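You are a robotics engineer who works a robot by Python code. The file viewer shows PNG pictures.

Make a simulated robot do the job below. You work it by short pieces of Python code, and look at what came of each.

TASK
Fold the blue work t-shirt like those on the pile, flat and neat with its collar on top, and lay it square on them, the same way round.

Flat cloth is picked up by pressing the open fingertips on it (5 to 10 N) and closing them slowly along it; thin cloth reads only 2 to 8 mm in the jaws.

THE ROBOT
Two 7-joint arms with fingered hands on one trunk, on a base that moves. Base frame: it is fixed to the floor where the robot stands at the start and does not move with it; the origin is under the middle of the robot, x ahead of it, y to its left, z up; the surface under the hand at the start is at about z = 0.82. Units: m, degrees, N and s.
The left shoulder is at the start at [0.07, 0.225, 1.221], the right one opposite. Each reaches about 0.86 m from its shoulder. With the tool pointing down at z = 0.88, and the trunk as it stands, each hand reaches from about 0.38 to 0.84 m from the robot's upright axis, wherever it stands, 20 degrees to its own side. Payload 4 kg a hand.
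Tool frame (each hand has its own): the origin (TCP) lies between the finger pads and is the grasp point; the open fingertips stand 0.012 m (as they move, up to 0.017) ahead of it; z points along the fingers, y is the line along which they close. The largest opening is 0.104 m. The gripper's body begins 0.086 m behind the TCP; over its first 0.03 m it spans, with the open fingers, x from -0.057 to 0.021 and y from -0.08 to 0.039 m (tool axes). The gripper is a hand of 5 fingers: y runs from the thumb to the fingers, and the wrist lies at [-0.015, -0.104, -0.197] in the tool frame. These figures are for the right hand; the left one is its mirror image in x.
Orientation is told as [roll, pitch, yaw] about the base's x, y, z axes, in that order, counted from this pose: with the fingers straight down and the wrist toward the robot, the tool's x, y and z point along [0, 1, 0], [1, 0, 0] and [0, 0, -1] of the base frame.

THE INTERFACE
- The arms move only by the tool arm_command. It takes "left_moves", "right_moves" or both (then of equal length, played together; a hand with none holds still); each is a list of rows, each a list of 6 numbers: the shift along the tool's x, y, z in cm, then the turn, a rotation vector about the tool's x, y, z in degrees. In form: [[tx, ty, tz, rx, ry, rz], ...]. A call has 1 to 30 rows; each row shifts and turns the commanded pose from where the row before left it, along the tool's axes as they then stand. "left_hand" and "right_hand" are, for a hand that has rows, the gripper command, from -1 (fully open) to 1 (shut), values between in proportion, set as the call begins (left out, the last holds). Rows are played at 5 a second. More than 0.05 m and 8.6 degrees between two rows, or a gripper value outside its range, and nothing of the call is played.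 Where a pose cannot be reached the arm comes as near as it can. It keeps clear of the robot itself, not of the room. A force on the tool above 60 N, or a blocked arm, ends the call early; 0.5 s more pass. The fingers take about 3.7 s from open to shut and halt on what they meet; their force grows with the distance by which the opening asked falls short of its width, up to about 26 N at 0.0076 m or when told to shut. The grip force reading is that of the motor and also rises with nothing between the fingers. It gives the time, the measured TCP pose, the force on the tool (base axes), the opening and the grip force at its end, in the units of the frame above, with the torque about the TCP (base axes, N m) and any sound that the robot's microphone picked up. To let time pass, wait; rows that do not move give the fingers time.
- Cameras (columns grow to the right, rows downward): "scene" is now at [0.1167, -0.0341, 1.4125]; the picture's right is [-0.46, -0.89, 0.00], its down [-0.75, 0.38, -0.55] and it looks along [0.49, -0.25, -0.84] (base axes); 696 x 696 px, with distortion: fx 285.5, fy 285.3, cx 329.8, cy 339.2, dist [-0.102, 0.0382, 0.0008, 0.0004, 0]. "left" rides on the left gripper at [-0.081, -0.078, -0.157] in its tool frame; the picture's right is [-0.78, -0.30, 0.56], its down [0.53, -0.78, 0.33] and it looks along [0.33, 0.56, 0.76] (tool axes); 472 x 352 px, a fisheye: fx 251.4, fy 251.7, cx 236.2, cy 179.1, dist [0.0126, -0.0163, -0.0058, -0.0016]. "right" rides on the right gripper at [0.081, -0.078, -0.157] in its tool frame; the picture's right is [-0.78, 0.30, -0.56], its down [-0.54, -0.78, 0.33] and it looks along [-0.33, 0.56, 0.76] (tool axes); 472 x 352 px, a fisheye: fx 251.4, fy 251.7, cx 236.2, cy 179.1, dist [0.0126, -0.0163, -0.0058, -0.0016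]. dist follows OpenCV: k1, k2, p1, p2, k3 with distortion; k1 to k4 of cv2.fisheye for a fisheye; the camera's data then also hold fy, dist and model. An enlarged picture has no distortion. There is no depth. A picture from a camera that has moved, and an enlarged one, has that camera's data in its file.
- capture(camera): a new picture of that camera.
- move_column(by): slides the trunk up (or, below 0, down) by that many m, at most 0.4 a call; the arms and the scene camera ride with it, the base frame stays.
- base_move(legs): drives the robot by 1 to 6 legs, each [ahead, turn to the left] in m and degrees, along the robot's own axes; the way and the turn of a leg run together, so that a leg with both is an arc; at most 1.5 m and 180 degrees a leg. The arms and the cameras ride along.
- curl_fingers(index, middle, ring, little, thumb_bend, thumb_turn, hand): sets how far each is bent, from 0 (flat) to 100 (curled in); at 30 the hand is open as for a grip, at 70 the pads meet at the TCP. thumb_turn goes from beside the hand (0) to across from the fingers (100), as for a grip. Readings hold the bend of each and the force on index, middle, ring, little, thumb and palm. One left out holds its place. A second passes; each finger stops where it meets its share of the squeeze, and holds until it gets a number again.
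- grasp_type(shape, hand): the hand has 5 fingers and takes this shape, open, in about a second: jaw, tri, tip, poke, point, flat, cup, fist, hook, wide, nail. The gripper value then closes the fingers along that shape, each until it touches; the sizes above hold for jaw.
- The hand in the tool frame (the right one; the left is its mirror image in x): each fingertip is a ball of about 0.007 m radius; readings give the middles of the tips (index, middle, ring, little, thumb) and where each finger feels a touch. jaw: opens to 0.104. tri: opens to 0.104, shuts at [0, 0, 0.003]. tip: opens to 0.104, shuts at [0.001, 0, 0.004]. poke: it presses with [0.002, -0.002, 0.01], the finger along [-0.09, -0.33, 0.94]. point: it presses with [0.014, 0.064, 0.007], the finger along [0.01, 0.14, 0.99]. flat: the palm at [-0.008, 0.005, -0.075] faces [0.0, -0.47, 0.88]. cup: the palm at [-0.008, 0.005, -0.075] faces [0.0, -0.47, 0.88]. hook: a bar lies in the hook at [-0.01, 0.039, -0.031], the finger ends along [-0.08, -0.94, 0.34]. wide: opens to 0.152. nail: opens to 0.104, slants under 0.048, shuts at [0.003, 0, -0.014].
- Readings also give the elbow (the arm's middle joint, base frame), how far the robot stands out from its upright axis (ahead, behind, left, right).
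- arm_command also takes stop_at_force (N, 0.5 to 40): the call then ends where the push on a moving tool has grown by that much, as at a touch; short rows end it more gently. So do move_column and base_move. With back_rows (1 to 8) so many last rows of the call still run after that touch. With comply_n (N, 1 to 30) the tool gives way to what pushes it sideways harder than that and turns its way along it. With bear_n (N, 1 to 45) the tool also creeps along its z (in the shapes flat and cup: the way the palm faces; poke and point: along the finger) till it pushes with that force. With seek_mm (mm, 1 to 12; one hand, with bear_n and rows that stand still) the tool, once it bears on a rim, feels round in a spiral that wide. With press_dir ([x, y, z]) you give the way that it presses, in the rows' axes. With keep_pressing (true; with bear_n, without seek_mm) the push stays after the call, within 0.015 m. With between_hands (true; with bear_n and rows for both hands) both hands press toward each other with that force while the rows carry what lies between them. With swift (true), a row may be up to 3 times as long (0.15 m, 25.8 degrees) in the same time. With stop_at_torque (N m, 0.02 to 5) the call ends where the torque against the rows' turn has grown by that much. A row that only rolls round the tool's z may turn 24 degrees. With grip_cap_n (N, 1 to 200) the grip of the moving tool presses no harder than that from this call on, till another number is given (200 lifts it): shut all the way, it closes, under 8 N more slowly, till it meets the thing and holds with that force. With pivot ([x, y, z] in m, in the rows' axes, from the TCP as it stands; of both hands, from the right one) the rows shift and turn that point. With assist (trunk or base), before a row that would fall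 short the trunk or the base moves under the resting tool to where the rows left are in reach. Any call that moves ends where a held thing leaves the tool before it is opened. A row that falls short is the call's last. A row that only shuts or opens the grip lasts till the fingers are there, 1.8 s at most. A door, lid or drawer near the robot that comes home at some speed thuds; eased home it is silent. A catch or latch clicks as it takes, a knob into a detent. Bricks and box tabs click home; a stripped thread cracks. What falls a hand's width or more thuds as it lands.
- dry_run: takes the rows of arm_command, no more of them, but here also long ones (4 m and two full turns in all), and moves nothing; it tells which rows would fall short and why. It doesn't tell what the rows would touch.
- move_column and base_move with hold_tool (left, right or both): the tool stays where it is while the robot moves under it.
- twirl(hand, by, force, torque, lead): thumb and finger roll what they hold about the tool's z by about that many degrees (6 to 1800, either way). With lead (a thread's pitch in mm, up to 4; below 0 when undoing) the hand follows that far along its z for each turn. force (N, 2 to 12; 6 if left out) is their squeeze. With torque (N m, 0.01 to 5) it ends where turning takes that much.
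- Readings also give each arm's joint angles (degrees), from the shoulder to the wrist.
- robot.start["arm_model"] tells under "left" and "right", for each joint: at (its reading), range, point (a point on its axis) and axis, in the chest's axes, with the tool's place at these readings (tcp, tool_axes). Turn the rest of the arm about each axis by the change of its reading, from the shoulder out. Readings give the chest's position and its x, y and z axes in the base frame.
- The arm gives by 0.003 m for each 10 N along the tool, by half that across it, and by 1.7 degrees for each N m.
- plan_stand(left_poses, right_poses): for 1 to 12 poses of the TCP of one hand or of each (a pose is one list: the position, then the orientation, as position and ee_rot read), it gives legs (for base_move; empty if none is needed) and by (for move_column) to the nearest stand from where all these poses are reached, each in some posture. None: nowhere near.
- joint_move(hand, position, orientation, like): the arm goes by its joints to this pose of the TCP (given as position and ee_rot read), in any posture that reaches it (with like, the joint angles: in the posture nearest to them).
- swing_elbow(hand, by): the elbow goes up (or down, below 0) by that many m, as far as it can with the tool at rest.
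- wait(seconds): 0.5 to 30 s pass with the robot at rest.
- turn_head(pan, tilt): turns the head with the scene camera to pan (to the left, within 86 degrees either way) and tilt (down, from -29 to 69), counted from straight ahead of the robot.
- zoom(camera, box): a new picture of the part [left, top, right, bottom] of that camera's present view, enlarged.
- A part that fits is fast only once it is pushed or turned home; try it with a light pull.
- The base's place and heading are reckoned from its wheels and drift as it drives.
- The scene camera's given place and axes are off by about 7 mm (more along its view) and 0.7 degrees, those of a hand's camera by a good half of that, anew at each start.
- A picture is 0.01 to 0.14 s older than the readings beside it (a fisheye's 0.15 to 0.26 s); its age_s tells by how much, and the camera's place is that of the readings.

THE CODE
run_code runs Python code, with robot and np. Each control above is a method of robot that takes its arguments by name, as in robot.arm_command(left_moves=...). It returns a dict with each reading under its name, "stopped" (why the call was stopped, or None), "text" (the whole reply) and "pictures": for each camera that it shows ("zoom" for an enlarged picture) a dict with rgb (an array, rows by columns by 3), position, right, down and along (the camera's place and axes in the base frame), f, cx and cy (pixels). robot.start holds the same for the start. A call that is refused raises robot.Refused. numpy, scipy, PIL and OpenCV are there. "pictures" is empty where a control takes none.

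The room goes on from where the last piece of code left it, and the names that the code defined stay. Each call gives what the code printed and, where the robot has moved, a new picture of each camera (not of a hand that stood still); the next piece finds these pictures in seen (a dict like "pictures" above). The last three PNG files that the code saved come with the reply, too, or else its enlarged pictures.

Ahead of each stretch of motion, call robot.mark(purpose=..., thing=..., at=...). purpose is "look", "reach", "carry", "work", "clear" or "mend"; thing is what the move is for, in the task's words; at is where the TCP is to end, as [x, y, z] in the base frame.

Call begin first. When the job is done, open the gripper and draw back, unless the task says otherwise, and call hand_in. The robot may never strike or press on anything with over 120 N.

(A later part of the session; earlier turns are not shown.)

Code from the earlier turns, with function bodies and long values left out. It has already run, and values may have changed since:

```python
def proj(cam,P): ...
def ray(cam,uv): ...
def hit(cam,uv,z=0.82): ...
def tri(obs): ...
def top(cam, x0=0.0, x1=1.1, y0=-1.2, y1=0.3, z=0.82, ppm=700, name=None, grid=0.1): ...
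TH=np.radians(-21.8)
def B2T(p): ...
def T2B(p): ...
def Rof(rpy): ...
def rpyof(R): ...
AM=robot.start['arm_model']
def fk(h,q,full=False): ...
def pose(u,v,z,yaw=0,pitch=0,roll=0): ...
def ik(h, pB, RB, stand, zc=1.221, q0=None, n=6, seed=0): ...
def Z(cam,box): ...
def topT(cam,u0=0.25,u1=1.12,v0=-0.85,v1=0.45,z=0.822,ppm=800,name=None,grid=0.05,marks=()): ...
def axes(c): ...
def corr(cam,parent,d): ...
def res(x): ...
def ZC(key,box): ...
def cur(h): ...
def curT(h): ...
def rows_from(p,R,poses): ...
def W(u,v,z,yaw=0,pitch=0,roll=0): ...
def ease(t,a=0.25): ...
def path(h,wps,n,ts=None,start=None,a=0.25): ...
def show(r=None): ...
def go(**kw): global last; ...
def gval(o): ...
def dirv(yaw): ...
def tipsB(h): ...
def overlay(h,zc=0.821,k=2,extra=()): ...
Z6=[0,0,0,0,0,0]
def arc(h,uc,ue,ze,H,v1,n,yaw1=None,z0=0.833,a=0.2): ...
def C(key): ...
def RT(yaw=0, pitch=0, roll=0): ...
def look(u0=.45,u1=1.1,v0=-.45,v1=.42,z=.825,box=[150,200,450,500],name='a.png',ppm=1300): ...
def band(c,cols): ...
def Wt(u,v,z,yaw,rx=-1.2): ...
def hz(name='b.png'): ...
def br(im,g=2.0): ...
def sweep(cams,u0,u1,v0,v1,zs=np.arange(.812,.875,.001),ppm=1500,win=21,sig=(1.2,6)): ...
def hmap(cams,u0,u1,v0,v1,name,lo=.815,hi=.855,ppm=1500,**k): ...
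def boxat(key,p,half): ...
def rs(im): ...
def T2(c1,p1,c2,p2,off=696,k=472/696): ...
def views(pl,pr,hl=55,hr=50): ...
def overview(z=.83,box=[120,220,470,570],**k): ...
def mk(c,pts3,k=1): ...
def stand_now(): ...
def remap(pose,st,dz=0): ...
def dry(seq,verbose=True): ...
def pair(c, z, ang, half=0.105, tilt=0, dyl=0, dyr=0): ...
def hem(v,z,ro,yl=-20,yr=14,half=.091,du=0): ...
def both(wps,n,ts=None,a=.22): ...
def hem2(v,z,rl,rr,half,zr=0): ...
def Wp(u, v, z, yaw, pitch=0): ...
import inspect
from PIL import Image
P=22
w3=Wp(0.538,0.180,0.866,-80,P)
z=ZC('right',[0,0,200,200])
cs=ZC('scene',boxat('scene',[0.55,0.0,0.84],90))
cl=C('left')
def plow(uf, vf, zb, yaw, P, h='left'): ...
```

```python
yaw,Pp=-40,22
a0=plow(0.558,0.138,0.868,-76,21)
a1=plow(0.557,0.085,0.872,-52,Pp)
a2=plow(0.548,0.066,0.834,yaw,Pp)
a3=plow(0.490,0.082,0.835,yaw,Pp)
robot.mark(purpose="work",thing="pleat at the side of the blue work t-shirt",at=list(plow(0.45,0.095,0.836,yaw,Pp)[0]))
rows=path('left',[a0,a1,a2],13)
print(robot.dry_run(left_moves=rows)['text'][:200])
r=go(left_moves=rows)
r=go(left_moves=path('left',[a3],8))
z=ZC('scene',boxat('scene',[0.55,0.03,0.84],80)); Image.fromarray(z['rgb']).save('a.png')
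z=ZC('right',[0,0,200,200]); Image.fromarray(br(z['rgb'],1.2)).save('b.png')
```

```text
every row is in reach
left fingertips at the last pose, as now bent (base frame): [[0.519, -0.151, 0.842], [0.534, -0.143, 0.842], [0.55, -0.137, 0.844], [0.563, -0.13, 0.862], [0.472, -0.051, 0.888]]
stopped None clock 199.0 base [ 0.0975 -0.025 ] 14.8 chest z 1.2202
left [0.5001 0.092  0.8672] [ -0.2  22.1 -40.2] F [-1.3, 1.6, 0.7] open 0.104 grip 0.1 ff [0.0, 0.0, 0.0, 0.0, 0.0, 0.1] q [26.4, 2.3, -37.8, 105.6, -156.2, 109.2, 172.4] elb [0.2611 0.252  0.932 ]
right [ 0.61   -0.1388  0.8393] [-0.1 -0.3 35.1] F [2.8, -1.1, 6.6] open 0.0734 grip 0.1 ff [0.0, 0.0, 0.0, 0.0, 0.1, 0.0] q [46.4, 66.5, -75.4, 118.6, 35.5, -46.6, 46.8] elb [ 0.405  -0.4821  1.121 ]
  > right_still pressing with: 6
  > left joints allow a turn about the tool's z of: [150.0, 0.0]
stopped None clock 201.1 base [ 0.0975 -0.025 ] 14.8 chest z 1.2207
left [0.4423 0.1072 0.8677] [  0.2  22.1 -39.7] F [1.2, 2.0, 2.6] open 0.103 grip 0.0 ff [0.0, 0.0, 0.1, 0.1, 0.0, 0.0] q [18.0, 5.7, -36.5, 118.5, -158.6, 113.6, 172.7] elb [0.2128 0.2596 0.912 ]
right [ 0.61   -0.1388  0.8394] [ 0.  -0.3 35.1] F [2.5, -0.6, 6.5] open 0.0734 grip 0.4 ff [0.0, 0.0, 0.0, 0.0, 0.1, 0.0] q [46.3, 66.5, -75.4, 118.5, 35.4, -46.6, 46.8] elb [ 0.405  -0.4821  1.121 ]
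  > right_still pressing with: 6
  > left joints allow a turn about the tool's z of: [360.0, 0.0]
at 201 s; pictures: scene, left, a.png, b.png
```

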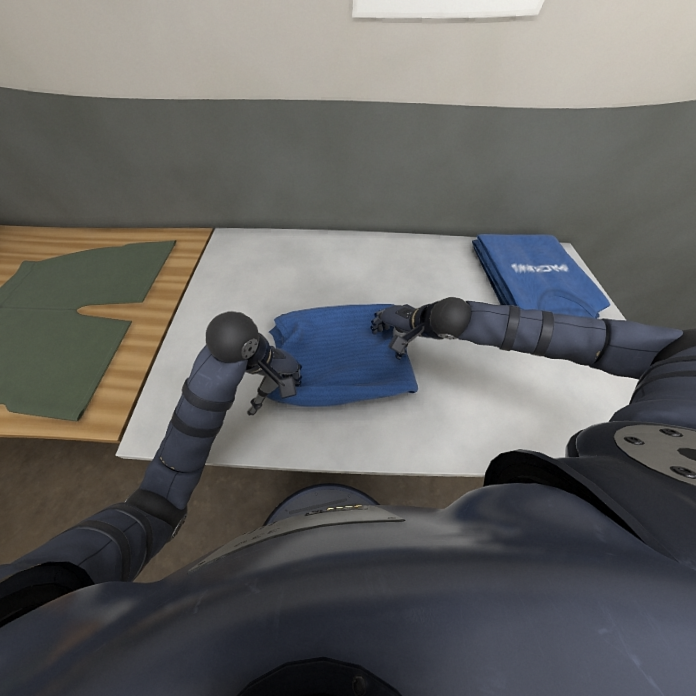

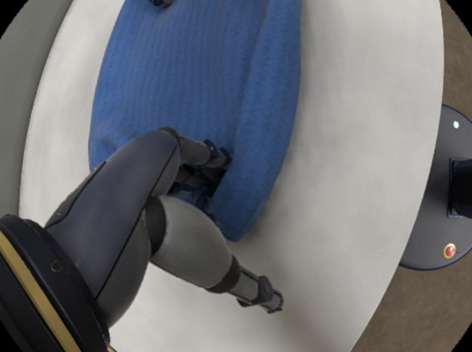

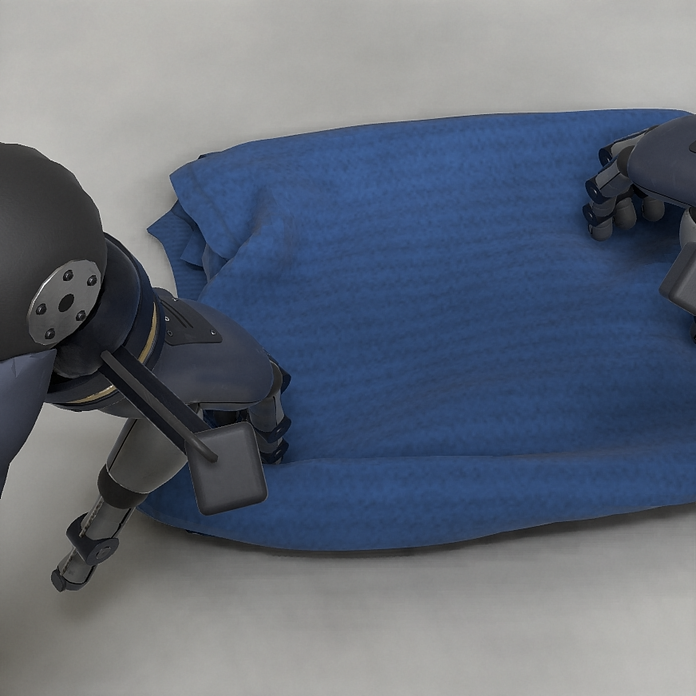

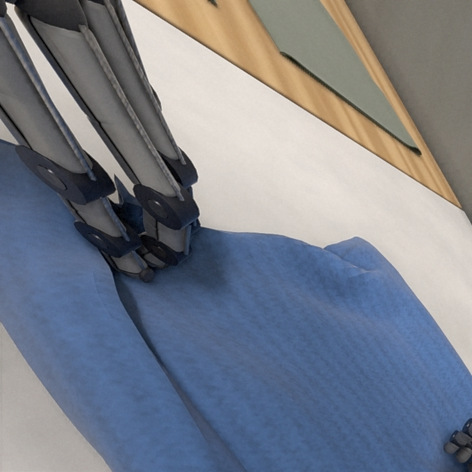

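```python
cs=ZC('scene',boxat('scene',[0.55,0.0,0.84],95)); cr=C('right'); cl=C('left')
topT(cs,0.38,0.78,-0.22,0.20,z=0.835,ppm=2000,name='a.png',grid=0.05)
topT(cl,0.38,0.78,-0.22,0.20,z=0.835,ppm=2000,name='b.png',grid=0.05)
z=ZC('left',[160,100,320,260]); Image.fromarray(br(z['rgb'],1.3)).save('c.png')
```

```text
at 201 s; pictures: a.png, b.png, c.png
```

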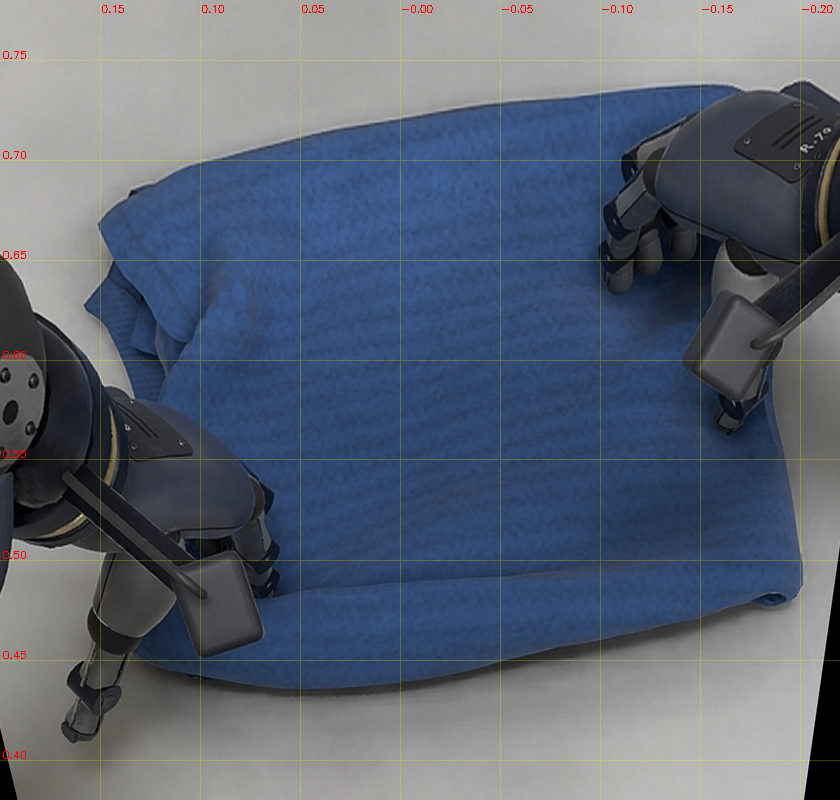

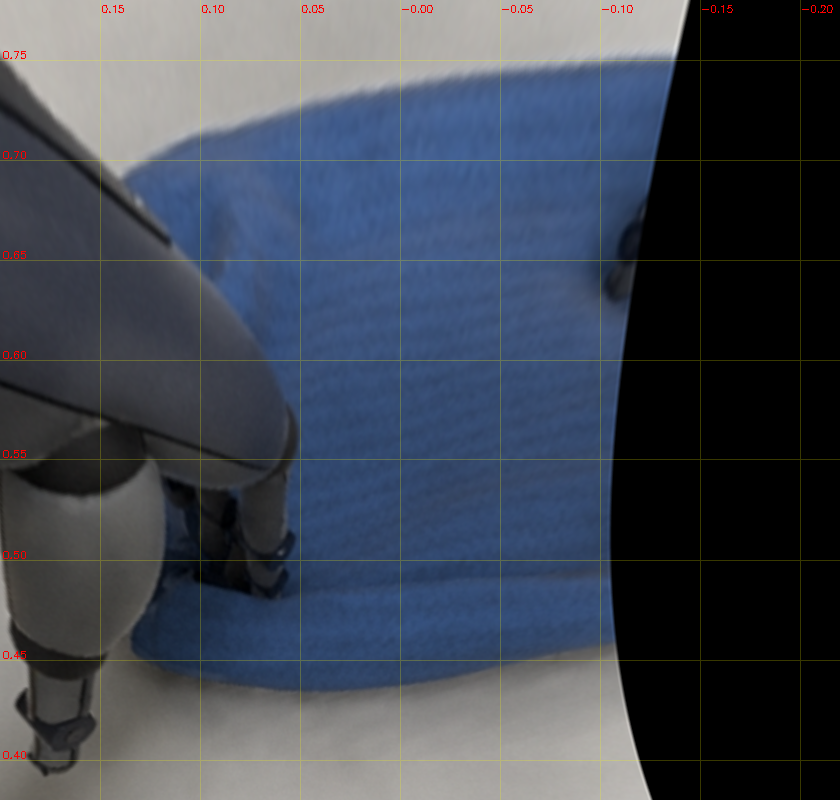

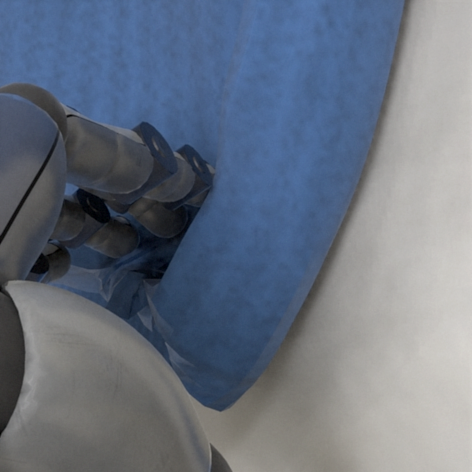

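```python
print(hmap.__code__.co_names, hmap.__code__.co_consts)
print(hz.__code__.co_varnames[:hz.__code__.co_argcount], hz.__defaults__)
out=hmap([cs,cl],0.40,0.76,-0.12,0.17,'c.png',lo=0.82,hi=0.88,zs=np.arange(0.815,0.885,0.002),ppm=1500)
print(type(out), [getattr(o,'shape',type(o)) for o in out] if isinstance(out,tuple) else getattr(out,'shape',None))
```

```text
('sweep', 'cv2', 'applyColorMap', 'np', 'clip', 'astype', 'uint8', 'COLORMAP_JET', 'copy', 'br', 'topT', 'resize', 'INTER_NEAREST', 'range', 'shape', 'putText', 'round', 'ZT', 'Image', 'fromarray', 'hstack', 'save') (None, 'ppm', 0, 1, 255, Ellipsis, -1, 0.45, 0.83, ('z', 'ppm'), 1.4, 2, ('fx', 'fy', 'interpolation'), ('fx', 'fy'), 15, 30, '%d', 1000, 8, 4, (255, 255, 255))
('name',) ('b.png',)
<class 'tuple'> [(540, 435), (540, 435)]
at 201 s; pictures: c.png
```

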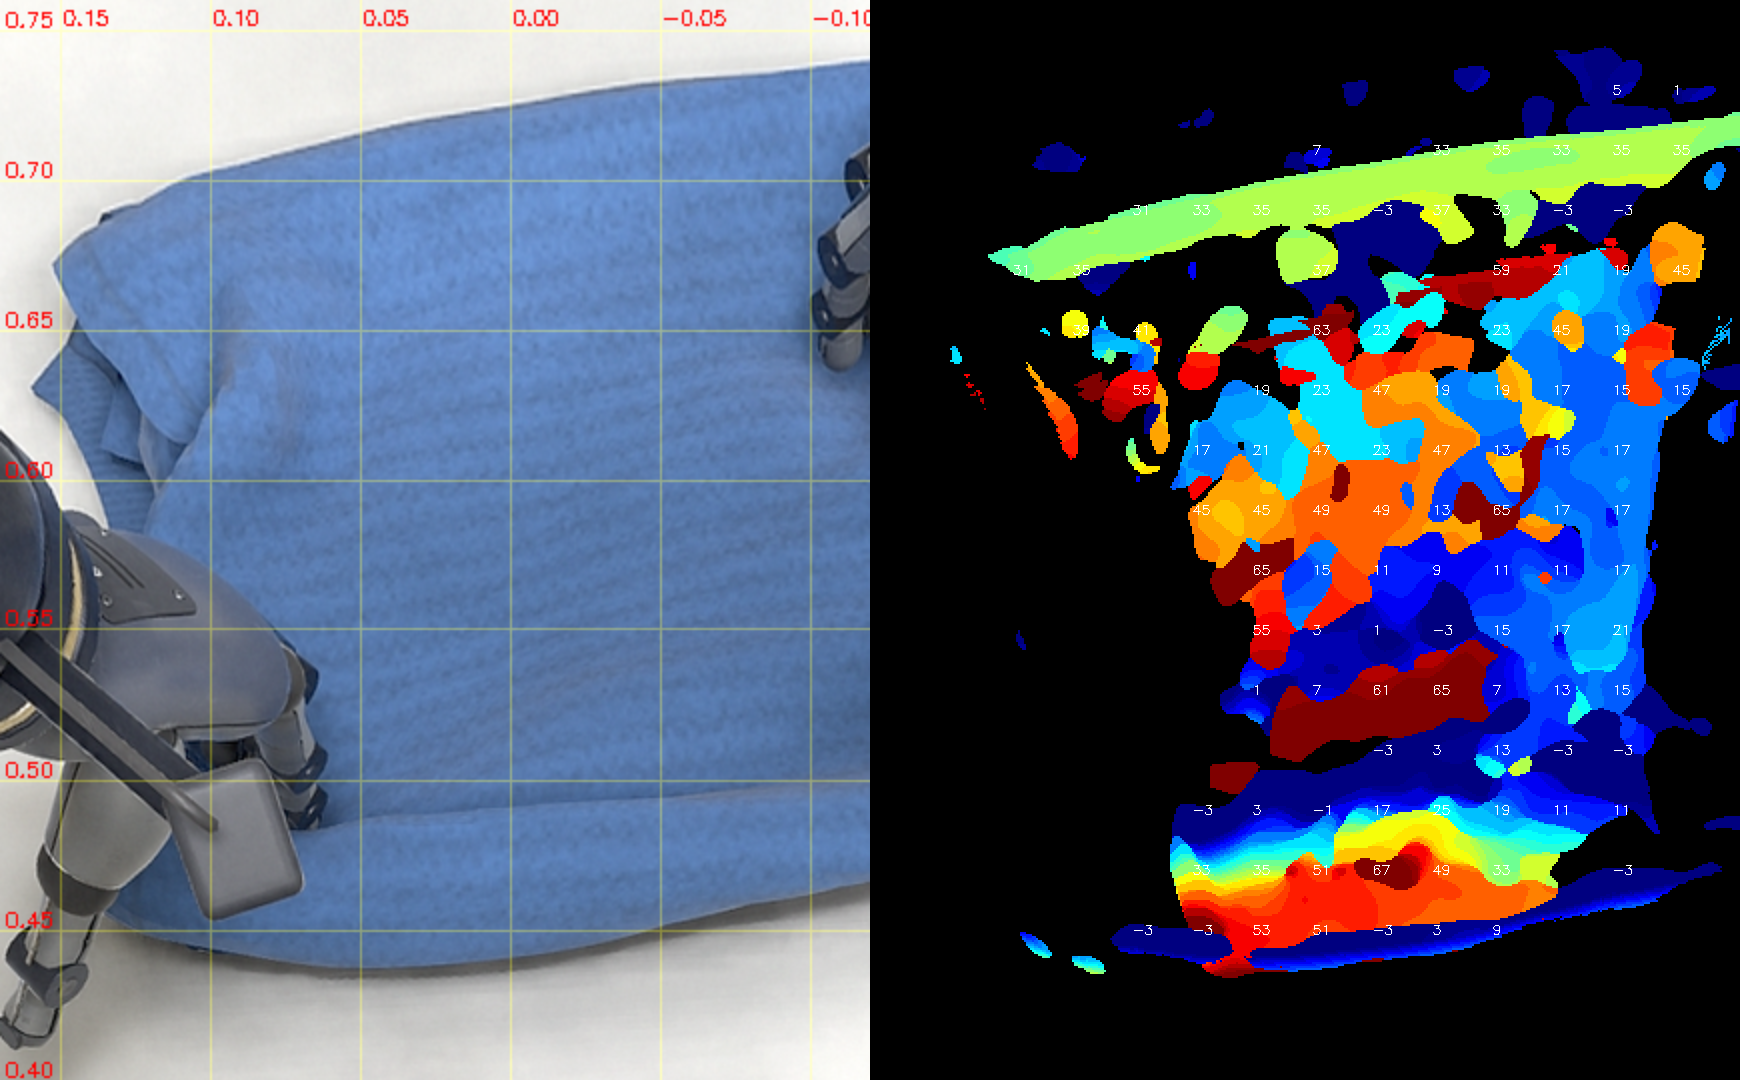

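```python
a4=plow(0.462,0.086,0.835,-44,19)
a5=plow(0.460,0.088,0.90,-50,15)
print(robot.dry_run(left_moves=path('left',[a4,a5],12))['text'][:300])
r=go(left_moves=path('left',[a4],5)+[Z6])
z=ZC('scene',boxat('scene',[0.55,0.03,0.84],80)); Image.fromarray(z['rgb']).save('a.png')
z=ZC('left',[160,100,320,260]); Image.fromarray(br(z['rgb'],1.3)).save('c.png')
```

```text
every row is in reach
left fingertips at the last pose, as now bent (base frame): [[0.444, -0.095, 0.908], [0.46, -0.089, 0.907], [0.477, -0.086, 0.91], [0.491, -0.08, 0.928], [0.414, 0.016, 0.939]]
stopped None clock 202.7 base [ 0.0975 -0.025 ] 14.8 chest z 1.2208
left [0.4158 0.1165 0.8646] [  0.3  18.9 -44.3] F [2.4, -0.8, 1.0] open 0.1015 grip 0.0 ff [0.0, 0.0, 0.1, 0.1, 0.1, 0.0] q [15.0, 12.6, -37.5, 125.3, -153.2, 109.5, 172.2] elb [0.1864 0.2932 0.911 ]
right [ 0.61   -0.1388  0.8394] [-0.1 -0.3 35.1] F [2.4, -1.0, 6.0] open 0.0734 grip 0.5 ff [0.0, 0.0, 0.0, 0.0, 0.1, 0.0] q [46.3, 66.5, -75.4, 118.5, 35.4, -46.6, 46.8] elb [ 0.405  -0.4821  1.122 ]
  > right_still pressing with: 6
  > left joints allow a turn about the tool's z of: [360.0, 0.0]
at 203 s; pictures: scene, left, a.png, c.png
```

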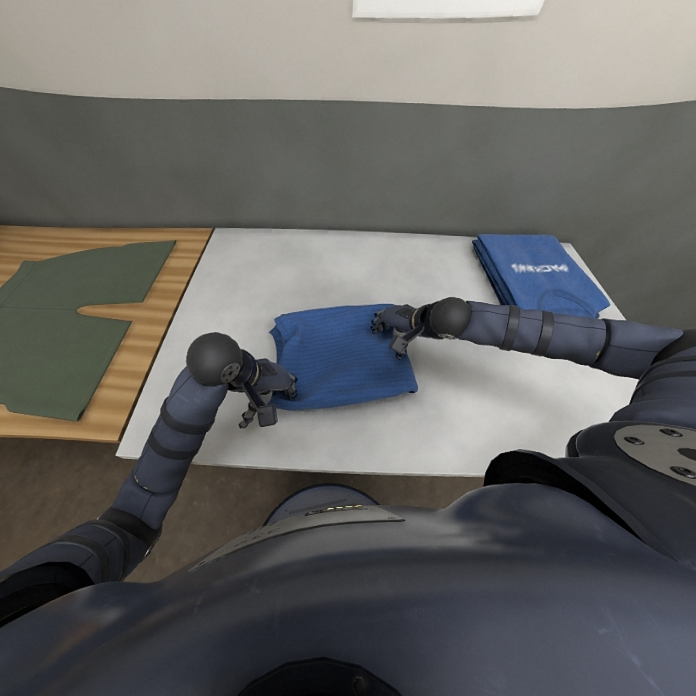

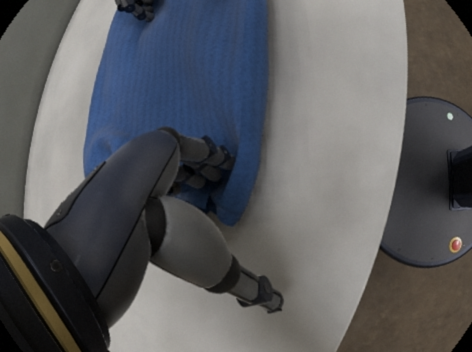

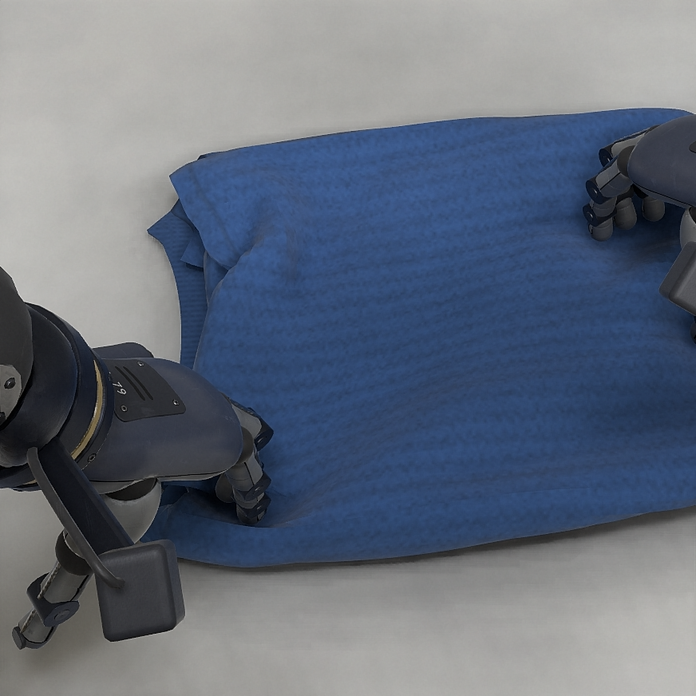

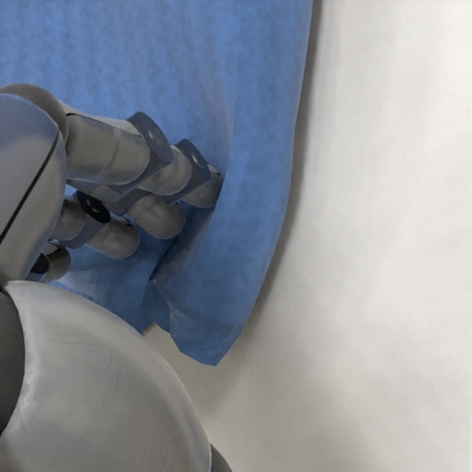

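```python
a5=plow(0.452,0.090,0.850,-46,18)
a6=plow(0.470,0.090,0.915,-52,10)
robot.mark(purpose="clear",thing="blue work t-shirt",at=list(a6[0]))
r=go(left_moves=path('left',[a5,a6],7))
cs=ZC('scene',boxat('scene',[0.55,0.0,0.84],95)); cl=C('left')
Image.fromarray(cs['rgb']).save('a.png')
topT(cl,0.38,0.78,-0.22,0.20,z=0.835,ppm=2000,name='b.png',grid=0.05)
topT(cs,0.38,0.78,-0.22,0.20,z=0.835,ppm=2000,name='c.png',grid=0.05)
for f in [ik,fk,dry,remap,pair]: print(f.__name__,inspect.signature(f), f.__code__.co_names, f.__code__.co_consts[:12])
```

```text
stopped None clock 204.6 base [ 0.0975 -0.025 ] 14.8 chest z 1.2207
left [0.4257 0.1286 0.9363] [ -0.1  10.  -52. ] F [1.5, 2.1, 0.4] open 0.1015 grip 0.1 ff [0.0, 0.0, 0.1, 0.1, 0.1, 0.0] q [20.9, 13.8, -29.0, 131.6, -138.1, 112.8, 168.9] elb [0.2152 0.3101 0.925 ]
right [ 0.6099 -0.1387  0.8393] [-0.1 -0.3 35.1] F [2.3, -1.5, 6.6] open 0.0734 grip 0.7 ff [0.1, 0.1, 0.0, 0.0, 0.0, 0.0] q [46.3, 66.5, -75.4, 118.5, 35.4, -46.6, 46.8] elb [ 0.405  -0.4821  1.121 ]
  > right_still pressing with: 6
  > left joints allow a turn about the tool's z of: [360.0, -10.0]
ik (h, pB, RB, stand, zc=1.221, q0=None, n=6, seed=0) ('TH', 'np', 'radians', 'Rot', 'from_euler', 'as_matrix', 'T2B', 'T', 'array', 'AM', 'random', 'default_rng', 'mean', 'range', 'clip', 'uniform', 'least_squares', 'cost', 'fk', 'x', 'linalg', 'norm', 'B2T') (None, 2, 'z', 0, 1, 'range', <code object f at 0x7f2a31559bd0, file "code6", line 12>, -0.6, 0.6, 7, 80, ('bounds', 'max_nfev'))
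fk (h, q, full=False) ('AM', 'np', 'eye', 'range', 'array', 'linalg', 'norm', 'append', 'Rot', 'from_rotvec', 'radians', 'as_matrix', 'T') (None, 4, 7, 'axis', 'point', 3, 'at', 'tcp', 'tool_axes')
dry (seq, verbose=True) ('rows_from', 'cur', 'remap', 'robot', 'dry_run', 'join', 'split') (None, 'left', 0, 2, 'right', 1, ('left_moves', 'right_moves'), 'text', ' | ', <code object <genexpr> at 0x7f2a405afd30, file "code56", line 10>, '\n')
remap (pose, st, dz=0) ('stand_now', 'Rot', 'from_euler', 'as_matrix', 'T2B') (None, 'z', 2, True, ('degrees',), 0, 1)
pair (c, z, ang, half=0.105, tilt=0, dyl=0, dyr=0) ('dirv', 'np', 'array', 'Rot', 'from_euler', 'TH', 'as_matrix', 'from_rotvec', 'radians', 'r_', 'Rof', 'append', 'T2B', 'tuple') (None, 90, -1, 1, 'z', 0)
at 205 s; pictures: scene, left, a.png, b.png, c.png
```

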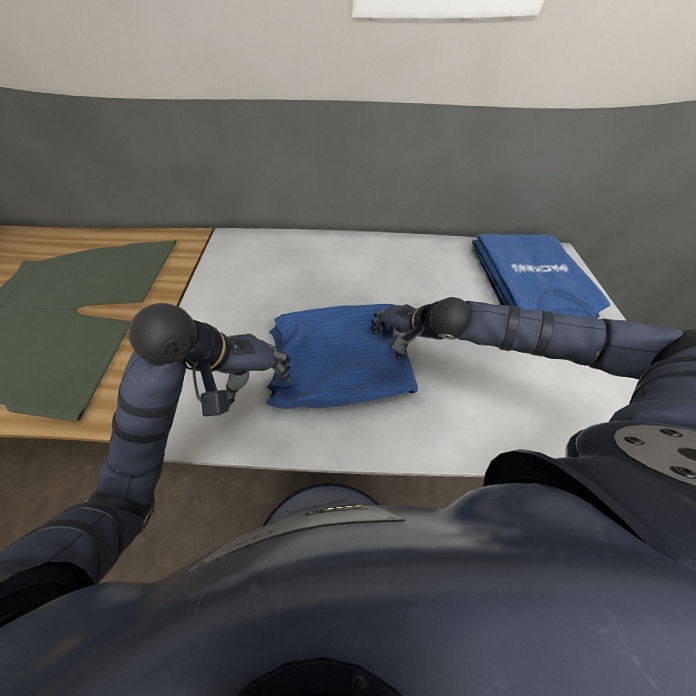

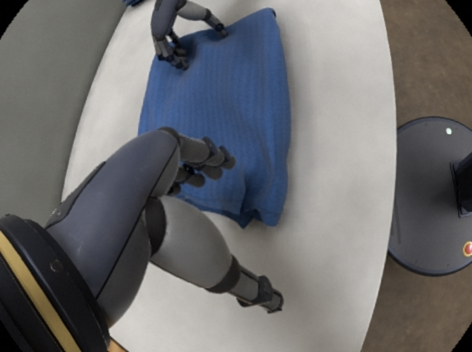

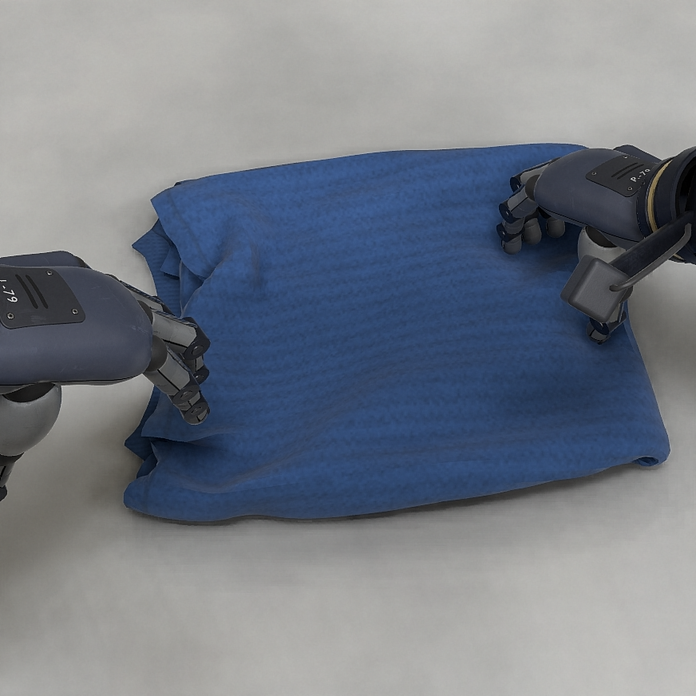

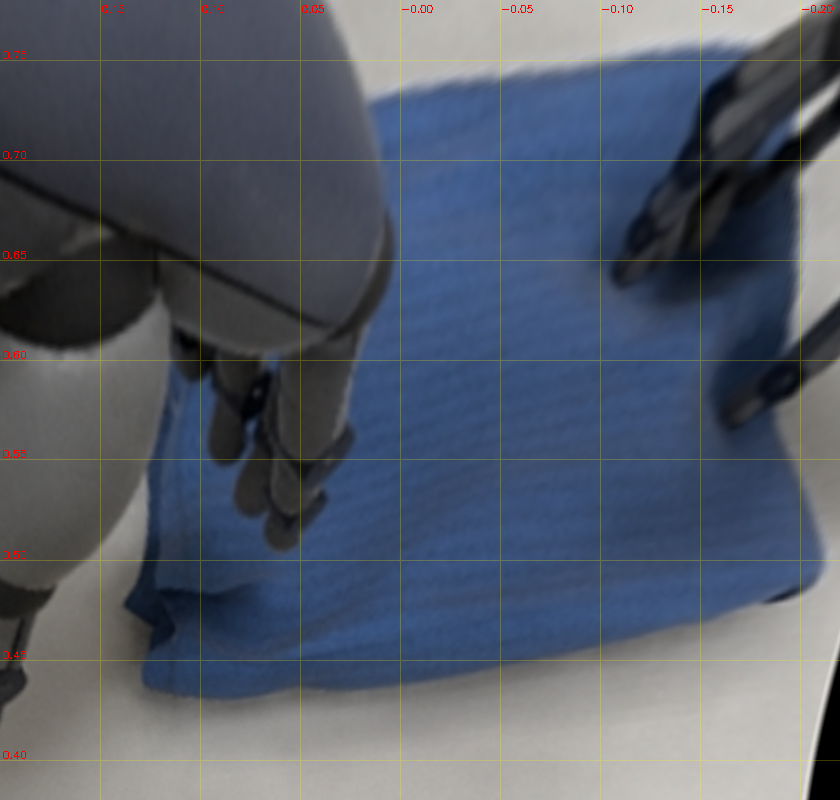

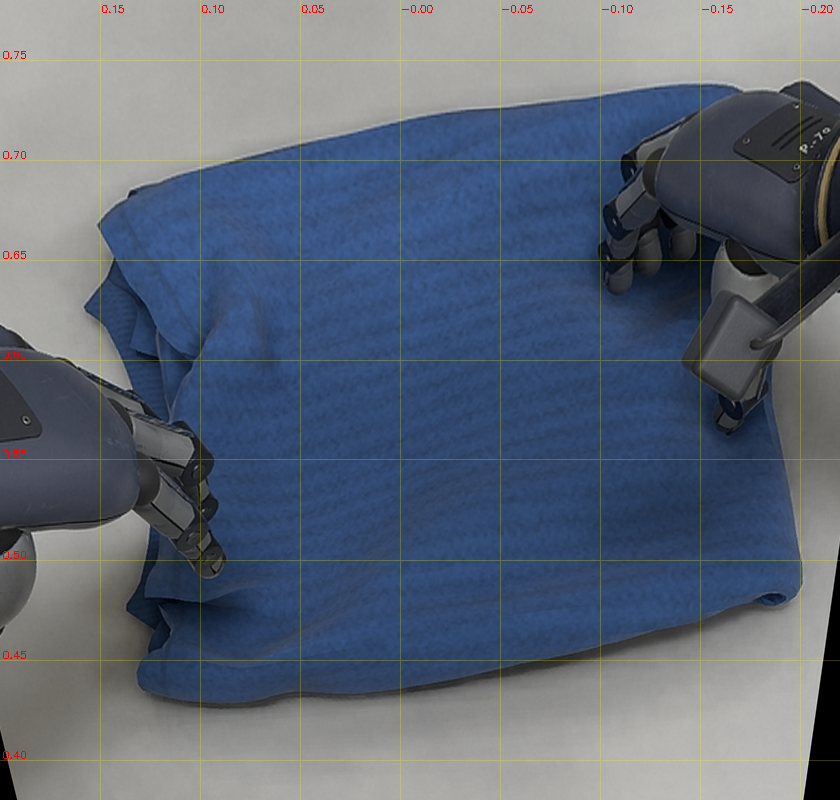

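```python
from scipy.spatial.transform import Rotation as Rot
RTB=Rot.from_euler('z',TH if abs(TH)<1 else np.radians(TH)).as_matrix()
print(TH, T2B([1,0,0]))
def Pz(p,zd,yd):
    zd=np.array(zd,float); zd/=np.linalg.norm(zd); yd=np.array(yd,float); yd-=zd*(yd@zd); yd/=np.linalg.norm(yd)
    R=np.c_[np.cross(yd,zd),yd,zd]
    return (T2B(p),RTB@R)
def gpair(c,z,ang,phi,half=0.095,toe=12):
    # ang: direction that the natural hands face (deg, table); phi: 0 tool down, -90 points along ang (thumb below), +90 points against ang (thumb on top)
    f=np.r_[dirv(ang)[:2],0]; l=np.r_[dirv(ang+90)[:2],0]; up=np.array([0,0,1.])
    ph=np.radians(phi)
    zd=-up*np.cos(ph)-f*np.sin(ph); yd=f*np.cos(ph)-up*np.sin(ph)
    out=[]
    for s in (1,-1):
        t=np.radians(toe)
        out.append(Pz(np.r_[c[0],c[1],z]+s*half*l, zd*np.cos(t)-s*l*np.sin(t), yd))
    return tuple(out)
L,Rr=gpair((0.29,0.0),0.82,180,80)
print(B2T(L[0]),RTB.T@L[1]); print(B2T(Rr[0]),RTB.T@Rr[1])
print(ik('left',L[0],L[1],(0.05,-0.5,90)))
print(ik('right',Rr[0],Rr[1],(0.05,-0.5,90)))
```

```text
-0.38048177693476387 [ 0.9285 -0.3714  0.    ]
[ 0.29  -0.095  0.82 ] [[ 0.2048 -0.1736  0.9633]
 [-0.9781  0.      0.2079]
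 [-0.0361 -0.9848 -0.1699]]
[0.29  0.095 0.82 ] [[-0.2048 -0.1736  0.9633]
 [-0.9781  0.     -0.2079]
 [ 0.0361 -0.9848 -0.1699]]
(array([  42.7224,    4.9614,  -85.603 ,   88.6009, -143.2428,   45.4384,    6.0744]), np.float64(5.691677274821932e-06), array([[-0.1051, -0.4302,  1.2211],
       [-0.1751, -0.4302,  1.2211],
       [-0.1837, -0.3633,  1.1486],
       [-0.1838, -0.2048,  0.9793],
       [-0.0877, -0.1784,  0.9618],
       [ 0.1212, -0.1507,  0.9557],
       [ 0.1577, -0.1416,  0.9157]]))
(array([  65.4426,  -10.1418,  -88.8898,    7.1632, -134.1109,   90.9127,  126.1691]), np.float64(0.007045407032117058), array([[ 0.2049, -0.4302,  1.2211],
       [ 0.2749, -0.4302,  1.2211],
       [ 0.2575, -0.3416,  1.1806],
       [ 0.1972, -0.1378,  1.088 ],
       [ 0.1868, -0.0463,  1.0461],
       [ 0.1241,  0.137 ,  0.9629],
       [ 0.1601,  0.1298,  0.922 ]]))
at 205 s; pictures: none, as the robot has not moved
```

```python
import time
rng_=np.array(AM['left']['range']); rngR=np.array(AM['right']['range'])
print(rngR)
def best(h,pose,st,zc=1.221,n=8):
    q,c,pts=ik(h,pose[0],pose[1],st,zc=zc,n=n)
    rg=np.array(AM[h]['range'])
    p,R=fk(h,q)[:2]
    m=np.minimum(q-rg[:,0],rg[:,1]-q)
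    return q,c,pts,m.min()
t=time.time()
L,Rr=gpair((0.285,0.0),0.82,180,75)
for hd in (60,75,90,105):
  for su in (-0.05,0.05,0.15):
    for sv in (-0.35,-0.45):
        a=best('left',L,(su,sv,hd),n=4); b=best('right',Rr,(su,sv,hd),n=4)
        print(hd,su,sv,'L %.0e m%3d'%(a[1],a[3]),np.round(a[0]).astype(int),'R %.0e m%3d'%(b[1],b[3]),np.round(b[0]).astype(int))
print(time.time()-t)
```

```text
[[ -66.  170.]
 [ -23.  147.]
 [-147.  147.]
 [   2.  144.]
 [-164.  164.]
 [-115.  115.]
 [-172.  172.]]
60 -0.05 -0.35 L 4e-07 m  0 [  62    3 -114  105 -164   65   77] R 3e-07 m 12 [ 65 -11 -99  43  48 -98 -47]
60 -0.05 -0.45 L 7e-06 m  3 [  45   17  -87  101 -161   59   42] R 3e-02 m  0 [ 65 -23 -90  18  40 -83 -62]
60 0.05 -0.35 L 4e-03 m  0 [-37 -23 -30 121 164  63 -41] R 2e-03 m  0 [  58  -23  -90   36   37 -103  -46]
60 0.05 -0.45 L 1e-03 m  0 [  34   33  -80  117 -164   60   36] R 4e-02 m  0 [ 63 -23 -90  33  40 -90 -52]
60 0.15 -0.35 L 4e-03 m  0 [  43   38 -117  133  164   69   71] R 3e-02 m  0 [  56  -23  -90   51   38 -106  -36]
60 0.15 -0.45 L 5e-07 m  1 [ -13   28  -32  129 -163   63   -7] R 6e-02 m  0 [ 62 -23 -90  45  41 -92 -43]
75 -0.05 -0.35 L 3e-07 m  1 [  51   -5 -106   96 -162   61   53] R 1e-07 m 19 [  73   11 -111   67   66  -96  -30]
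75 -0.05 -0.45 L 2e-07 m 11 [  54    1  -98   89 -152   52   39] R 2e-03 m  5 [ 63 -16 -51   7   6 -87 -64]
75 0.05 -0.35 L 2e-03 m  0 [  75   -4 -130  114 -164   59   88] R 2e-07 m 15 [  72   -2 -111   60   69 -100  -25]
75 0.05 -0.45 L 6e-06 m  4 [  30   17  -75  107 -160   61   16] R 9e-03 m  0 [ 65 -23 -90   9  45 -90 -55]
75 0.15 -0.35 L 7e-03 m  0 [ -14   19  -45  127 -164   66  -19] R 5e-07 m  5 [  65  -18 -105   44   63 -104  -27]
75 0.15 -0.45 L 4e-07 m  6 [  15   31  -62  120 -157   61    4] R 3e-02 m  0 [ 64 -23 -90  25  46 -95 -43]
90 -0.05 -0.35 L 5e-06 m  3 [  39  -14 -100   87 -160   59   31] R 9e-08 m 19 [  75   33 -113   84   68  -95  -19]
90 -0.05 -0.45 L 3e-07 m  9 [  49  -14  -98   76 -145   49   22] R 4e-06 m 22 [  73   20 -109   54   69  -92  -38]
90 0.05 -0.35 L 3e-07 m  0 [  40    3 -101  107 -164   62   32] R 7e-08 m 18 [  76   18 -116   79   76  -96  -12]
90 0.05 -0.45 L 2e-07 m 14 [  46    5  -94   97 -149   53   20] R 1e-07 m 17 [  70    7 -105   46   67  -97  -35]
90 0.15 -0.35 L 1e-03 m  0 [  26   22  -88  121 -164   63   15] R 1e-07 m 16 [  74    3 -115   67   81  -99  -10]
90 0.15 -0.45 L 8e-07 m 14 [  31   21  -78  111 -149   58    2] R 2e-06 m 10 [  65  -13  -91   20   53 -100  -41]
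105 -0.05 -0.35 L 1e-06 m  0 [  3 -23 -79  79   6 -64 164] R 3e-07 m  6 [  63   56 -100   98 -118   98  165]
105 -0.05 -0.45 L 1e-02 m  0 [ 31 -23 -86  68  31 -52 172] R 2e-07 m 20 [  70   46 -105   73 -113   93  151]
105 0.05 -0.35 L 3e-07 m 11 [ -9 -12 -65  99   4 -72 146] R 2e-06 m 18 [  74   40 -113   94   74  -96   -4]
105 0.05 -0.45 L 1e-06 m  8 [ 13 -14 -65  86  21 -68 152] R 3e-07 m 13 [  74   32 -110   69 -106   95  158]
105 0.15 -0.35 L 1e-06 m 26 [ -6   3 -60 114  15 -75 145] R 7e-08 m 19 [  76   23 -117   84   84  -96    1]
105 0.15 -0.45 L 4e-06 m 22 [ 11   0 -59 101  28 -73 147] R 9e-08 m 17 [  73   17 -110   57   79  -98  -19]
13.133033037185669
at 205 s; pictures: none, as the robot has not moved
```

```python
tipmid=np.array([0.551,0.147]); ang0=99.0
def d2(a): return np.array([np.cos(np.radians(a)),np.sin(np.radians(a))])
def rot2(a):
    c,s=d2(a); return np.array([[c,-s],[s,c]])
cen0=tipmid-0.17*d2(ang0)
def slide_poses(Lp,Lyaw,Lz,Rp,Ryaw,Rz,vp,ss,utip=0.235):
    cen1=np.array([utip+0.17,vp]); out=[]
    for sr,su,sv in ss:
        a=(180-ang0)*sr; c=cen0+(cen1-cen0)*np.array([su,sv])
        l=c+rot2(a)@(Lp-cen0); r_=c+rot2(a)@(Rp-cen0)
        out.append((Wt(l[0],l[1],Lz,Lyaw+a),W(r_[0],r_[1],Rz,Ryaw+a)))
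    return out
ss=[(0.25,0.03,0.2),(0.5,0.10,0.45),(0.75,0.25,0.7),(0.95,0.52,0.92),(1,0.78,1),(1,1,1)]
Rp=curT('right')[0][:2]
for Lyaw,back in [(-125,0.135),(-110,0.145),(-135,0.13)]:
  for vp in (0.1,0.18):
    Lp=tipmid-back*d2(ang0)
    sp=slide_poses(Lp,Lyaw,0.843,Rp,35,0.8393,vp,ss)
    seq=[(Wt(Lp[0],Lp[1],0.90,Lyaw),cur('right')),(Wt(Lp[0],Lp[1],0.843,Lyaw),cur('right'))]+sp
    lr=rows_from(*cur('left'),[s[0] for s in seq]); rr=rows_from(*cur('right'),[s[1] for s in seq])
    print(Lyaw,vp,[l[:330] for l in robot.dry_run(left_moves=lr,right_moves=rr)['text'].split('\n') if 'fingertips' not in l])
```

```text
-125 0.1 ['every row is in reach']
-125 0.18 ['every row is in reach']
-110 0.1 ['left hand would fall short: row 7, 8 (row 7: joint 5, 7 at its end (1 is at the shoulder); short by 0.012 m and 2.0 degrees; another posture of the arm reaches the last pose; with assist the robot looks for a place from which the rows are in reach)']
-110 0.18 ['every row is in reach']
-135 0.1 ['every row is in reach']
-135 0.18 ['every row is in reach']
at 205 s; pictures: scene
```

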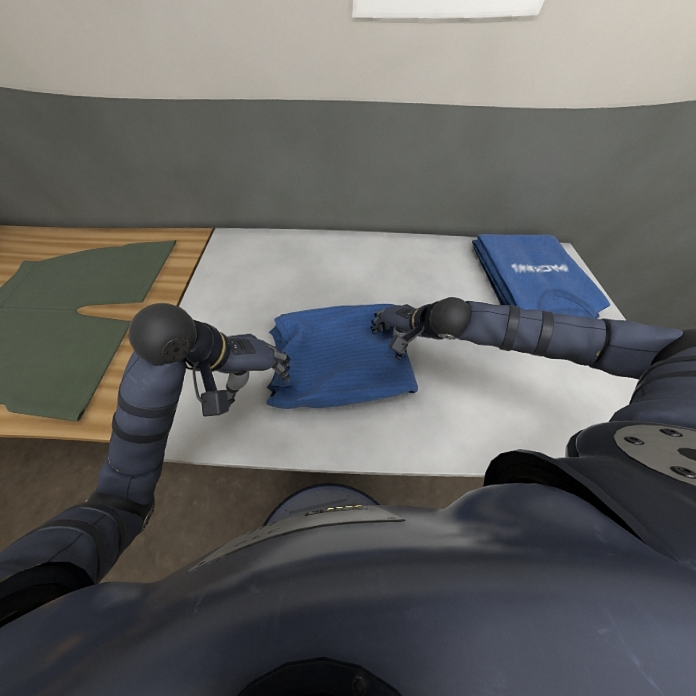

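```python
Lyaw=-132; Lp=tipmid-0.132*d2(ang0)
robot.mark(purpose="reach",thing="blue work t-shirt",at=list(T2B([Lp[0],Lp[1],0.842])))
rows=path('left',[Wt(0.53,0.055,0.915,-108),Wt(Lp[0],Lp[1],0.875,Lyaw+2),Wt(Lp[0],Lp[1],0.846,Lyaw)],17,ts=None)
print(np.round(np.array(rows),1))
print(robot.dry_run(left_moves=rows)['text'][:200])
```

```text
[[ 0.1  0.2 -0.  -0.2  0.1  0.8]
 [ 0.2  0.5 -0.1 -0.5  0.2  2.5]
 [ 0.4  0.9 -0.1 -0.8  0.3  4.2]
 [ 0.6  1.2 -0.1 -1.1  0.5  5.8]
 [ 0.9  1.4 -0.  -1.3  0.6  7. ]
 [ 1.   1.3  0.1 -1.3  0.6  7.1]
 [ 1.1  1.2  0.2 -1.3  0.6  7.1]
 [ 1.2  1.   0.3 -1.3  0.6  7.1]
 [ 1.3  0.9  0.4 -1.3  0.6  7.1]
 [ 1.4  0.7  0.4 -1.3  0.6  7.1]
 [ 1.7  0.7  0.6 -0.  -0.1  5.9]
 [ 1.9  0.6  1.  -0.  -0.1  5.9]
 [ 1.4  0.3  1.3  0.  -0.1  5.9]
 [ 0.4  0.   1.3 -0.  -0.1  4.6]
 [-0.  -0.   1.4  0.  -0.   1. ]
 [ 0.  -0.   1.  -0.  -0.   0.6]
 [ 0.  -0.   0.3  0.  -0.   0.2]]
every row is in reach
left fingertips at the last pose, as now bent (base frame): [[0.482, -0.218, 0.844], [0.49, -0.233, 0.843], [0.496, -0.249, 0.847], [0.509, -0.259, 0.864], [0.591, -0.17, 0.842]]
at 205 s; pictures: scene
```

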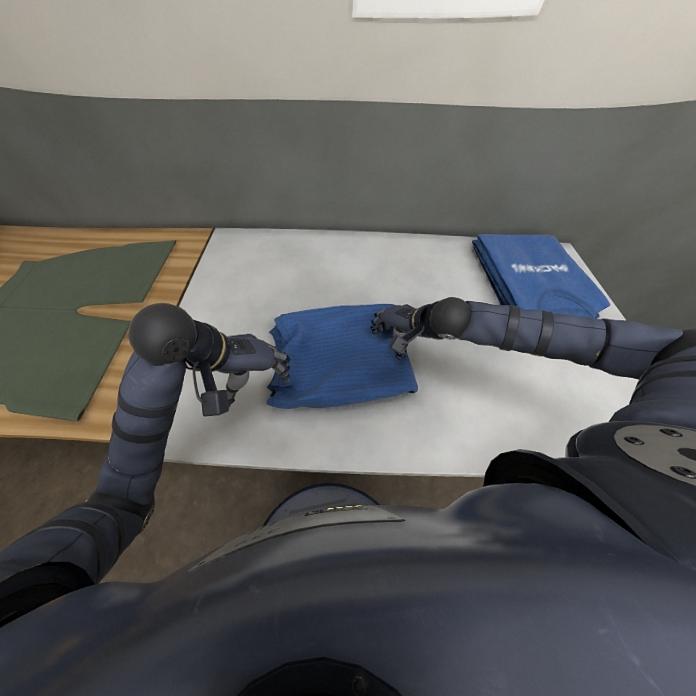

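```python
r=go(left_moves=rows)
r=go(left_moves=[Z6]*6,bear_n=5,keep_pressing=True)
z=ZC('scene',boxat('scene',[0.55,0.0,0.84],95)); Image.fromarray(z['rgb']).save('a.png')
```

```text
stopped None clock 208.6 base [ 0.0975 -0.025 ] 14.8 chest z 1.2206
left [0.5718 0.0171 0.8457] [  -0.1   -1.3 -132. ] F [-3.5, 0.6, 0.6] open 0.1015 grip 0.1 ff [0.0, 0.0, 0.0, 0.1, 0.0, 0.1] q [62.2, -1.9, -73.0, 52.4, -84.4, 90.6, 83.0] elb [0.3974 0.2559 1.072 ]
right [ 0.6097 -0.1389  0.8396] [-0.1 -0.2 35.1] F [2.4, -1.3, 6.3] open 0.0734 grip 0.7 ff [0.1, 0.1, 0.0, 0.0, 0.0, 0.1] q [46.4, 66.6, -75.4, 118.6, 35.5, -46.7, 46.8] elb [ 0.405  -0.4821  1.122 ]
  > right_still pressing with: 6
  > left joints allow a turn about the tool's z of: [40.0, -90.0]
stopped None clock 210.1 base [ 0.0975 -0.025 ] 14.8 chest z 1.2206
left [0.5715 0.0161 0.8371] [   0.    -1.5 -131.8] F [-1.1, 0.0, 2.7] open 0.101 grip 0.0 ff [0.0, 0.0, 0.0, 0.0, 0.1, 0.1] q [61.6, -2.3, -73.2, 51.1, -84.7, 89.9, 82.1] elb [0.3963 0.2533 1.069 ]
right [ 0.6099 -0.1391  0.8399] [-0.1 -0.2 35.1] F [2.6, 0.1, 5.3] open 0.0734 grip 0.6 ff [0.0, 0.0, 0.0, 0.0, 0.0, 0.1] q [46.4, 66.6, -75.3, 118.5, 35.7, -46.7, 46.6] elb [ 0.405  -0.4821  1.122 ]
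  > left_mean force: [-1.47, 0.59, 0.89]
  > left_still pressing with: 5
  > right_mean force: [2.59, 0.0, 5.75]
  > right_still pressing with: 6
  > left joints allow a turn about the tool's z of: [30.0, -90.0]
at 210 s; pictures: scene, left, a.png
```

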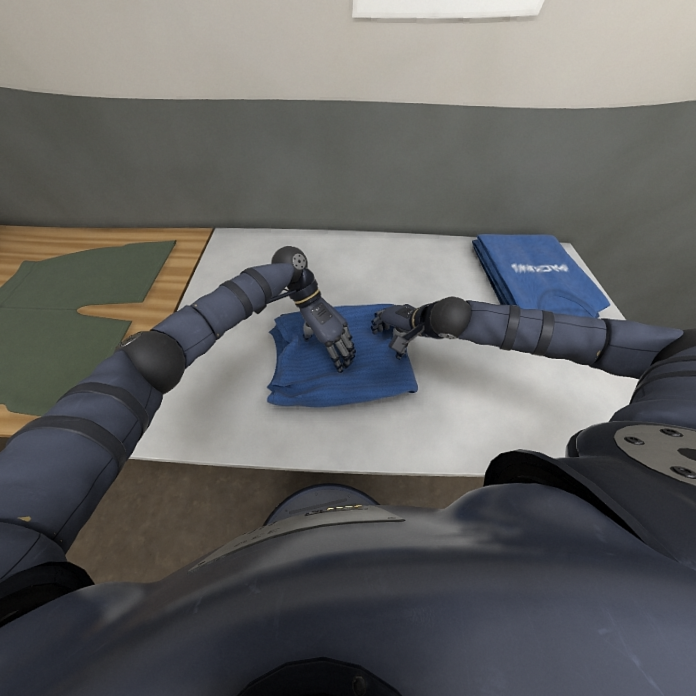

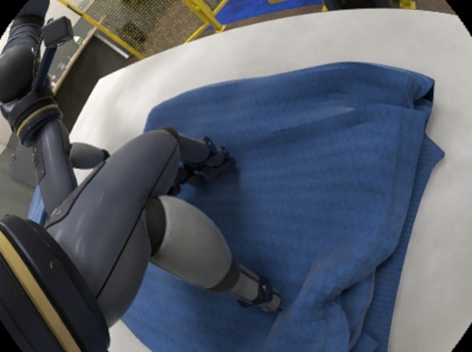

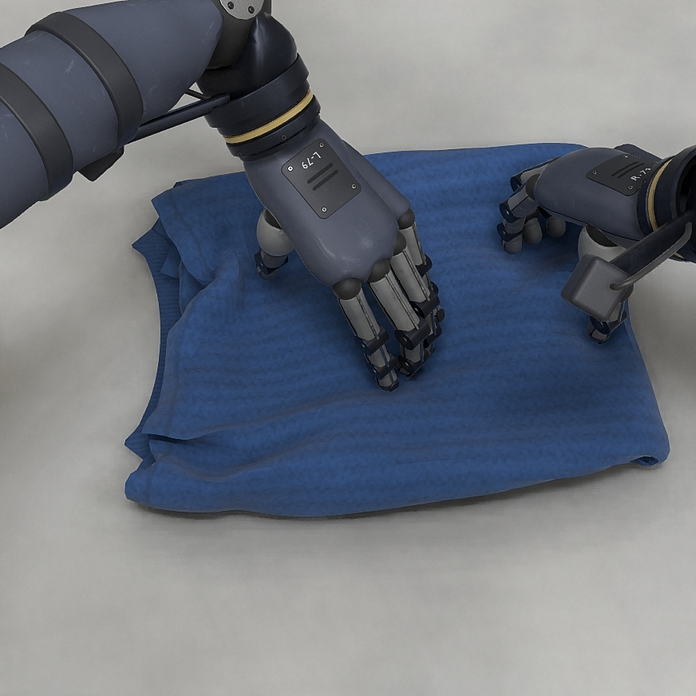

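```python
vp=0.16
Lp=curT('left')[0][:2]; Rp=curT('right')[0][:2]; Lz=curT('left')[0][2]; Rz=curT('right')[0][2]
robot.mark(purpose="carry",thing="blue work t-shirt",at=list(T2B([0.37,vp,0.838])))
sp=slide_poses(Lp,-132,Lz,Rp,35,Rz,vp,[(0.15,0.02,0.12),(0.3,0.04,0.25),(0.45,0.08,0.4)])
lr,rr=both(sp,12)
print(robot.dry_run(left_moves=lr,right_moves=rr)['text'][:100])
r=go(left_moves=lr,right_moves=rr,bear_n=5,keep_pressing=True)
z=ZC('scene',boxat('scene',[0.55,0.05,0.84],105)); Image.fromarray(z['rgb']).save('a.png')
```

```text
every row is in reach
left fingertips at the last pose, as now bent (base frame): [[0.496, -0.176, 0
stopped None clock 213.1 base [ 0.0975 -0.025 ] 14.8 chest z 1.2206
left [0.5376 0.0756 0.8368] [  0.5  -1.3 -95.7] F [0.1, -1.2, 4.2] open 0.0932 grip 0.0 ff [0.0, 0.0, 0.0, 0.0, 0.0, 0.0] q [52.4, 22.4, -69.4, 86.1, -92.5, 69.2, 120.5] elb [0.3214 0.3784 1.036 ]
right [ 0.6593 -0.026   0.8395] [ 0.1 -0.3 71.2] F [0.3, -3.1, 5.8] open 0.0724 grip 0.3 ff [0.1, 0.1, 0.0, 0.0, 0.0, 0.1] q [60.5, 46.6, -81.2, 93.5, 77.1, -41.9, -13.0] elb [ 0.4845 -0.39    1.105 ]
  > left_still pressing with: 5
  > right_still pressing with: 5
  > left joints allow a turn about the tool's z of: [340.0, -40.0]
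  > right joints allow a turn about the tool's z of: [180.0, -150.0]
at 214 s; pictures: scene, right, left, a.png
```

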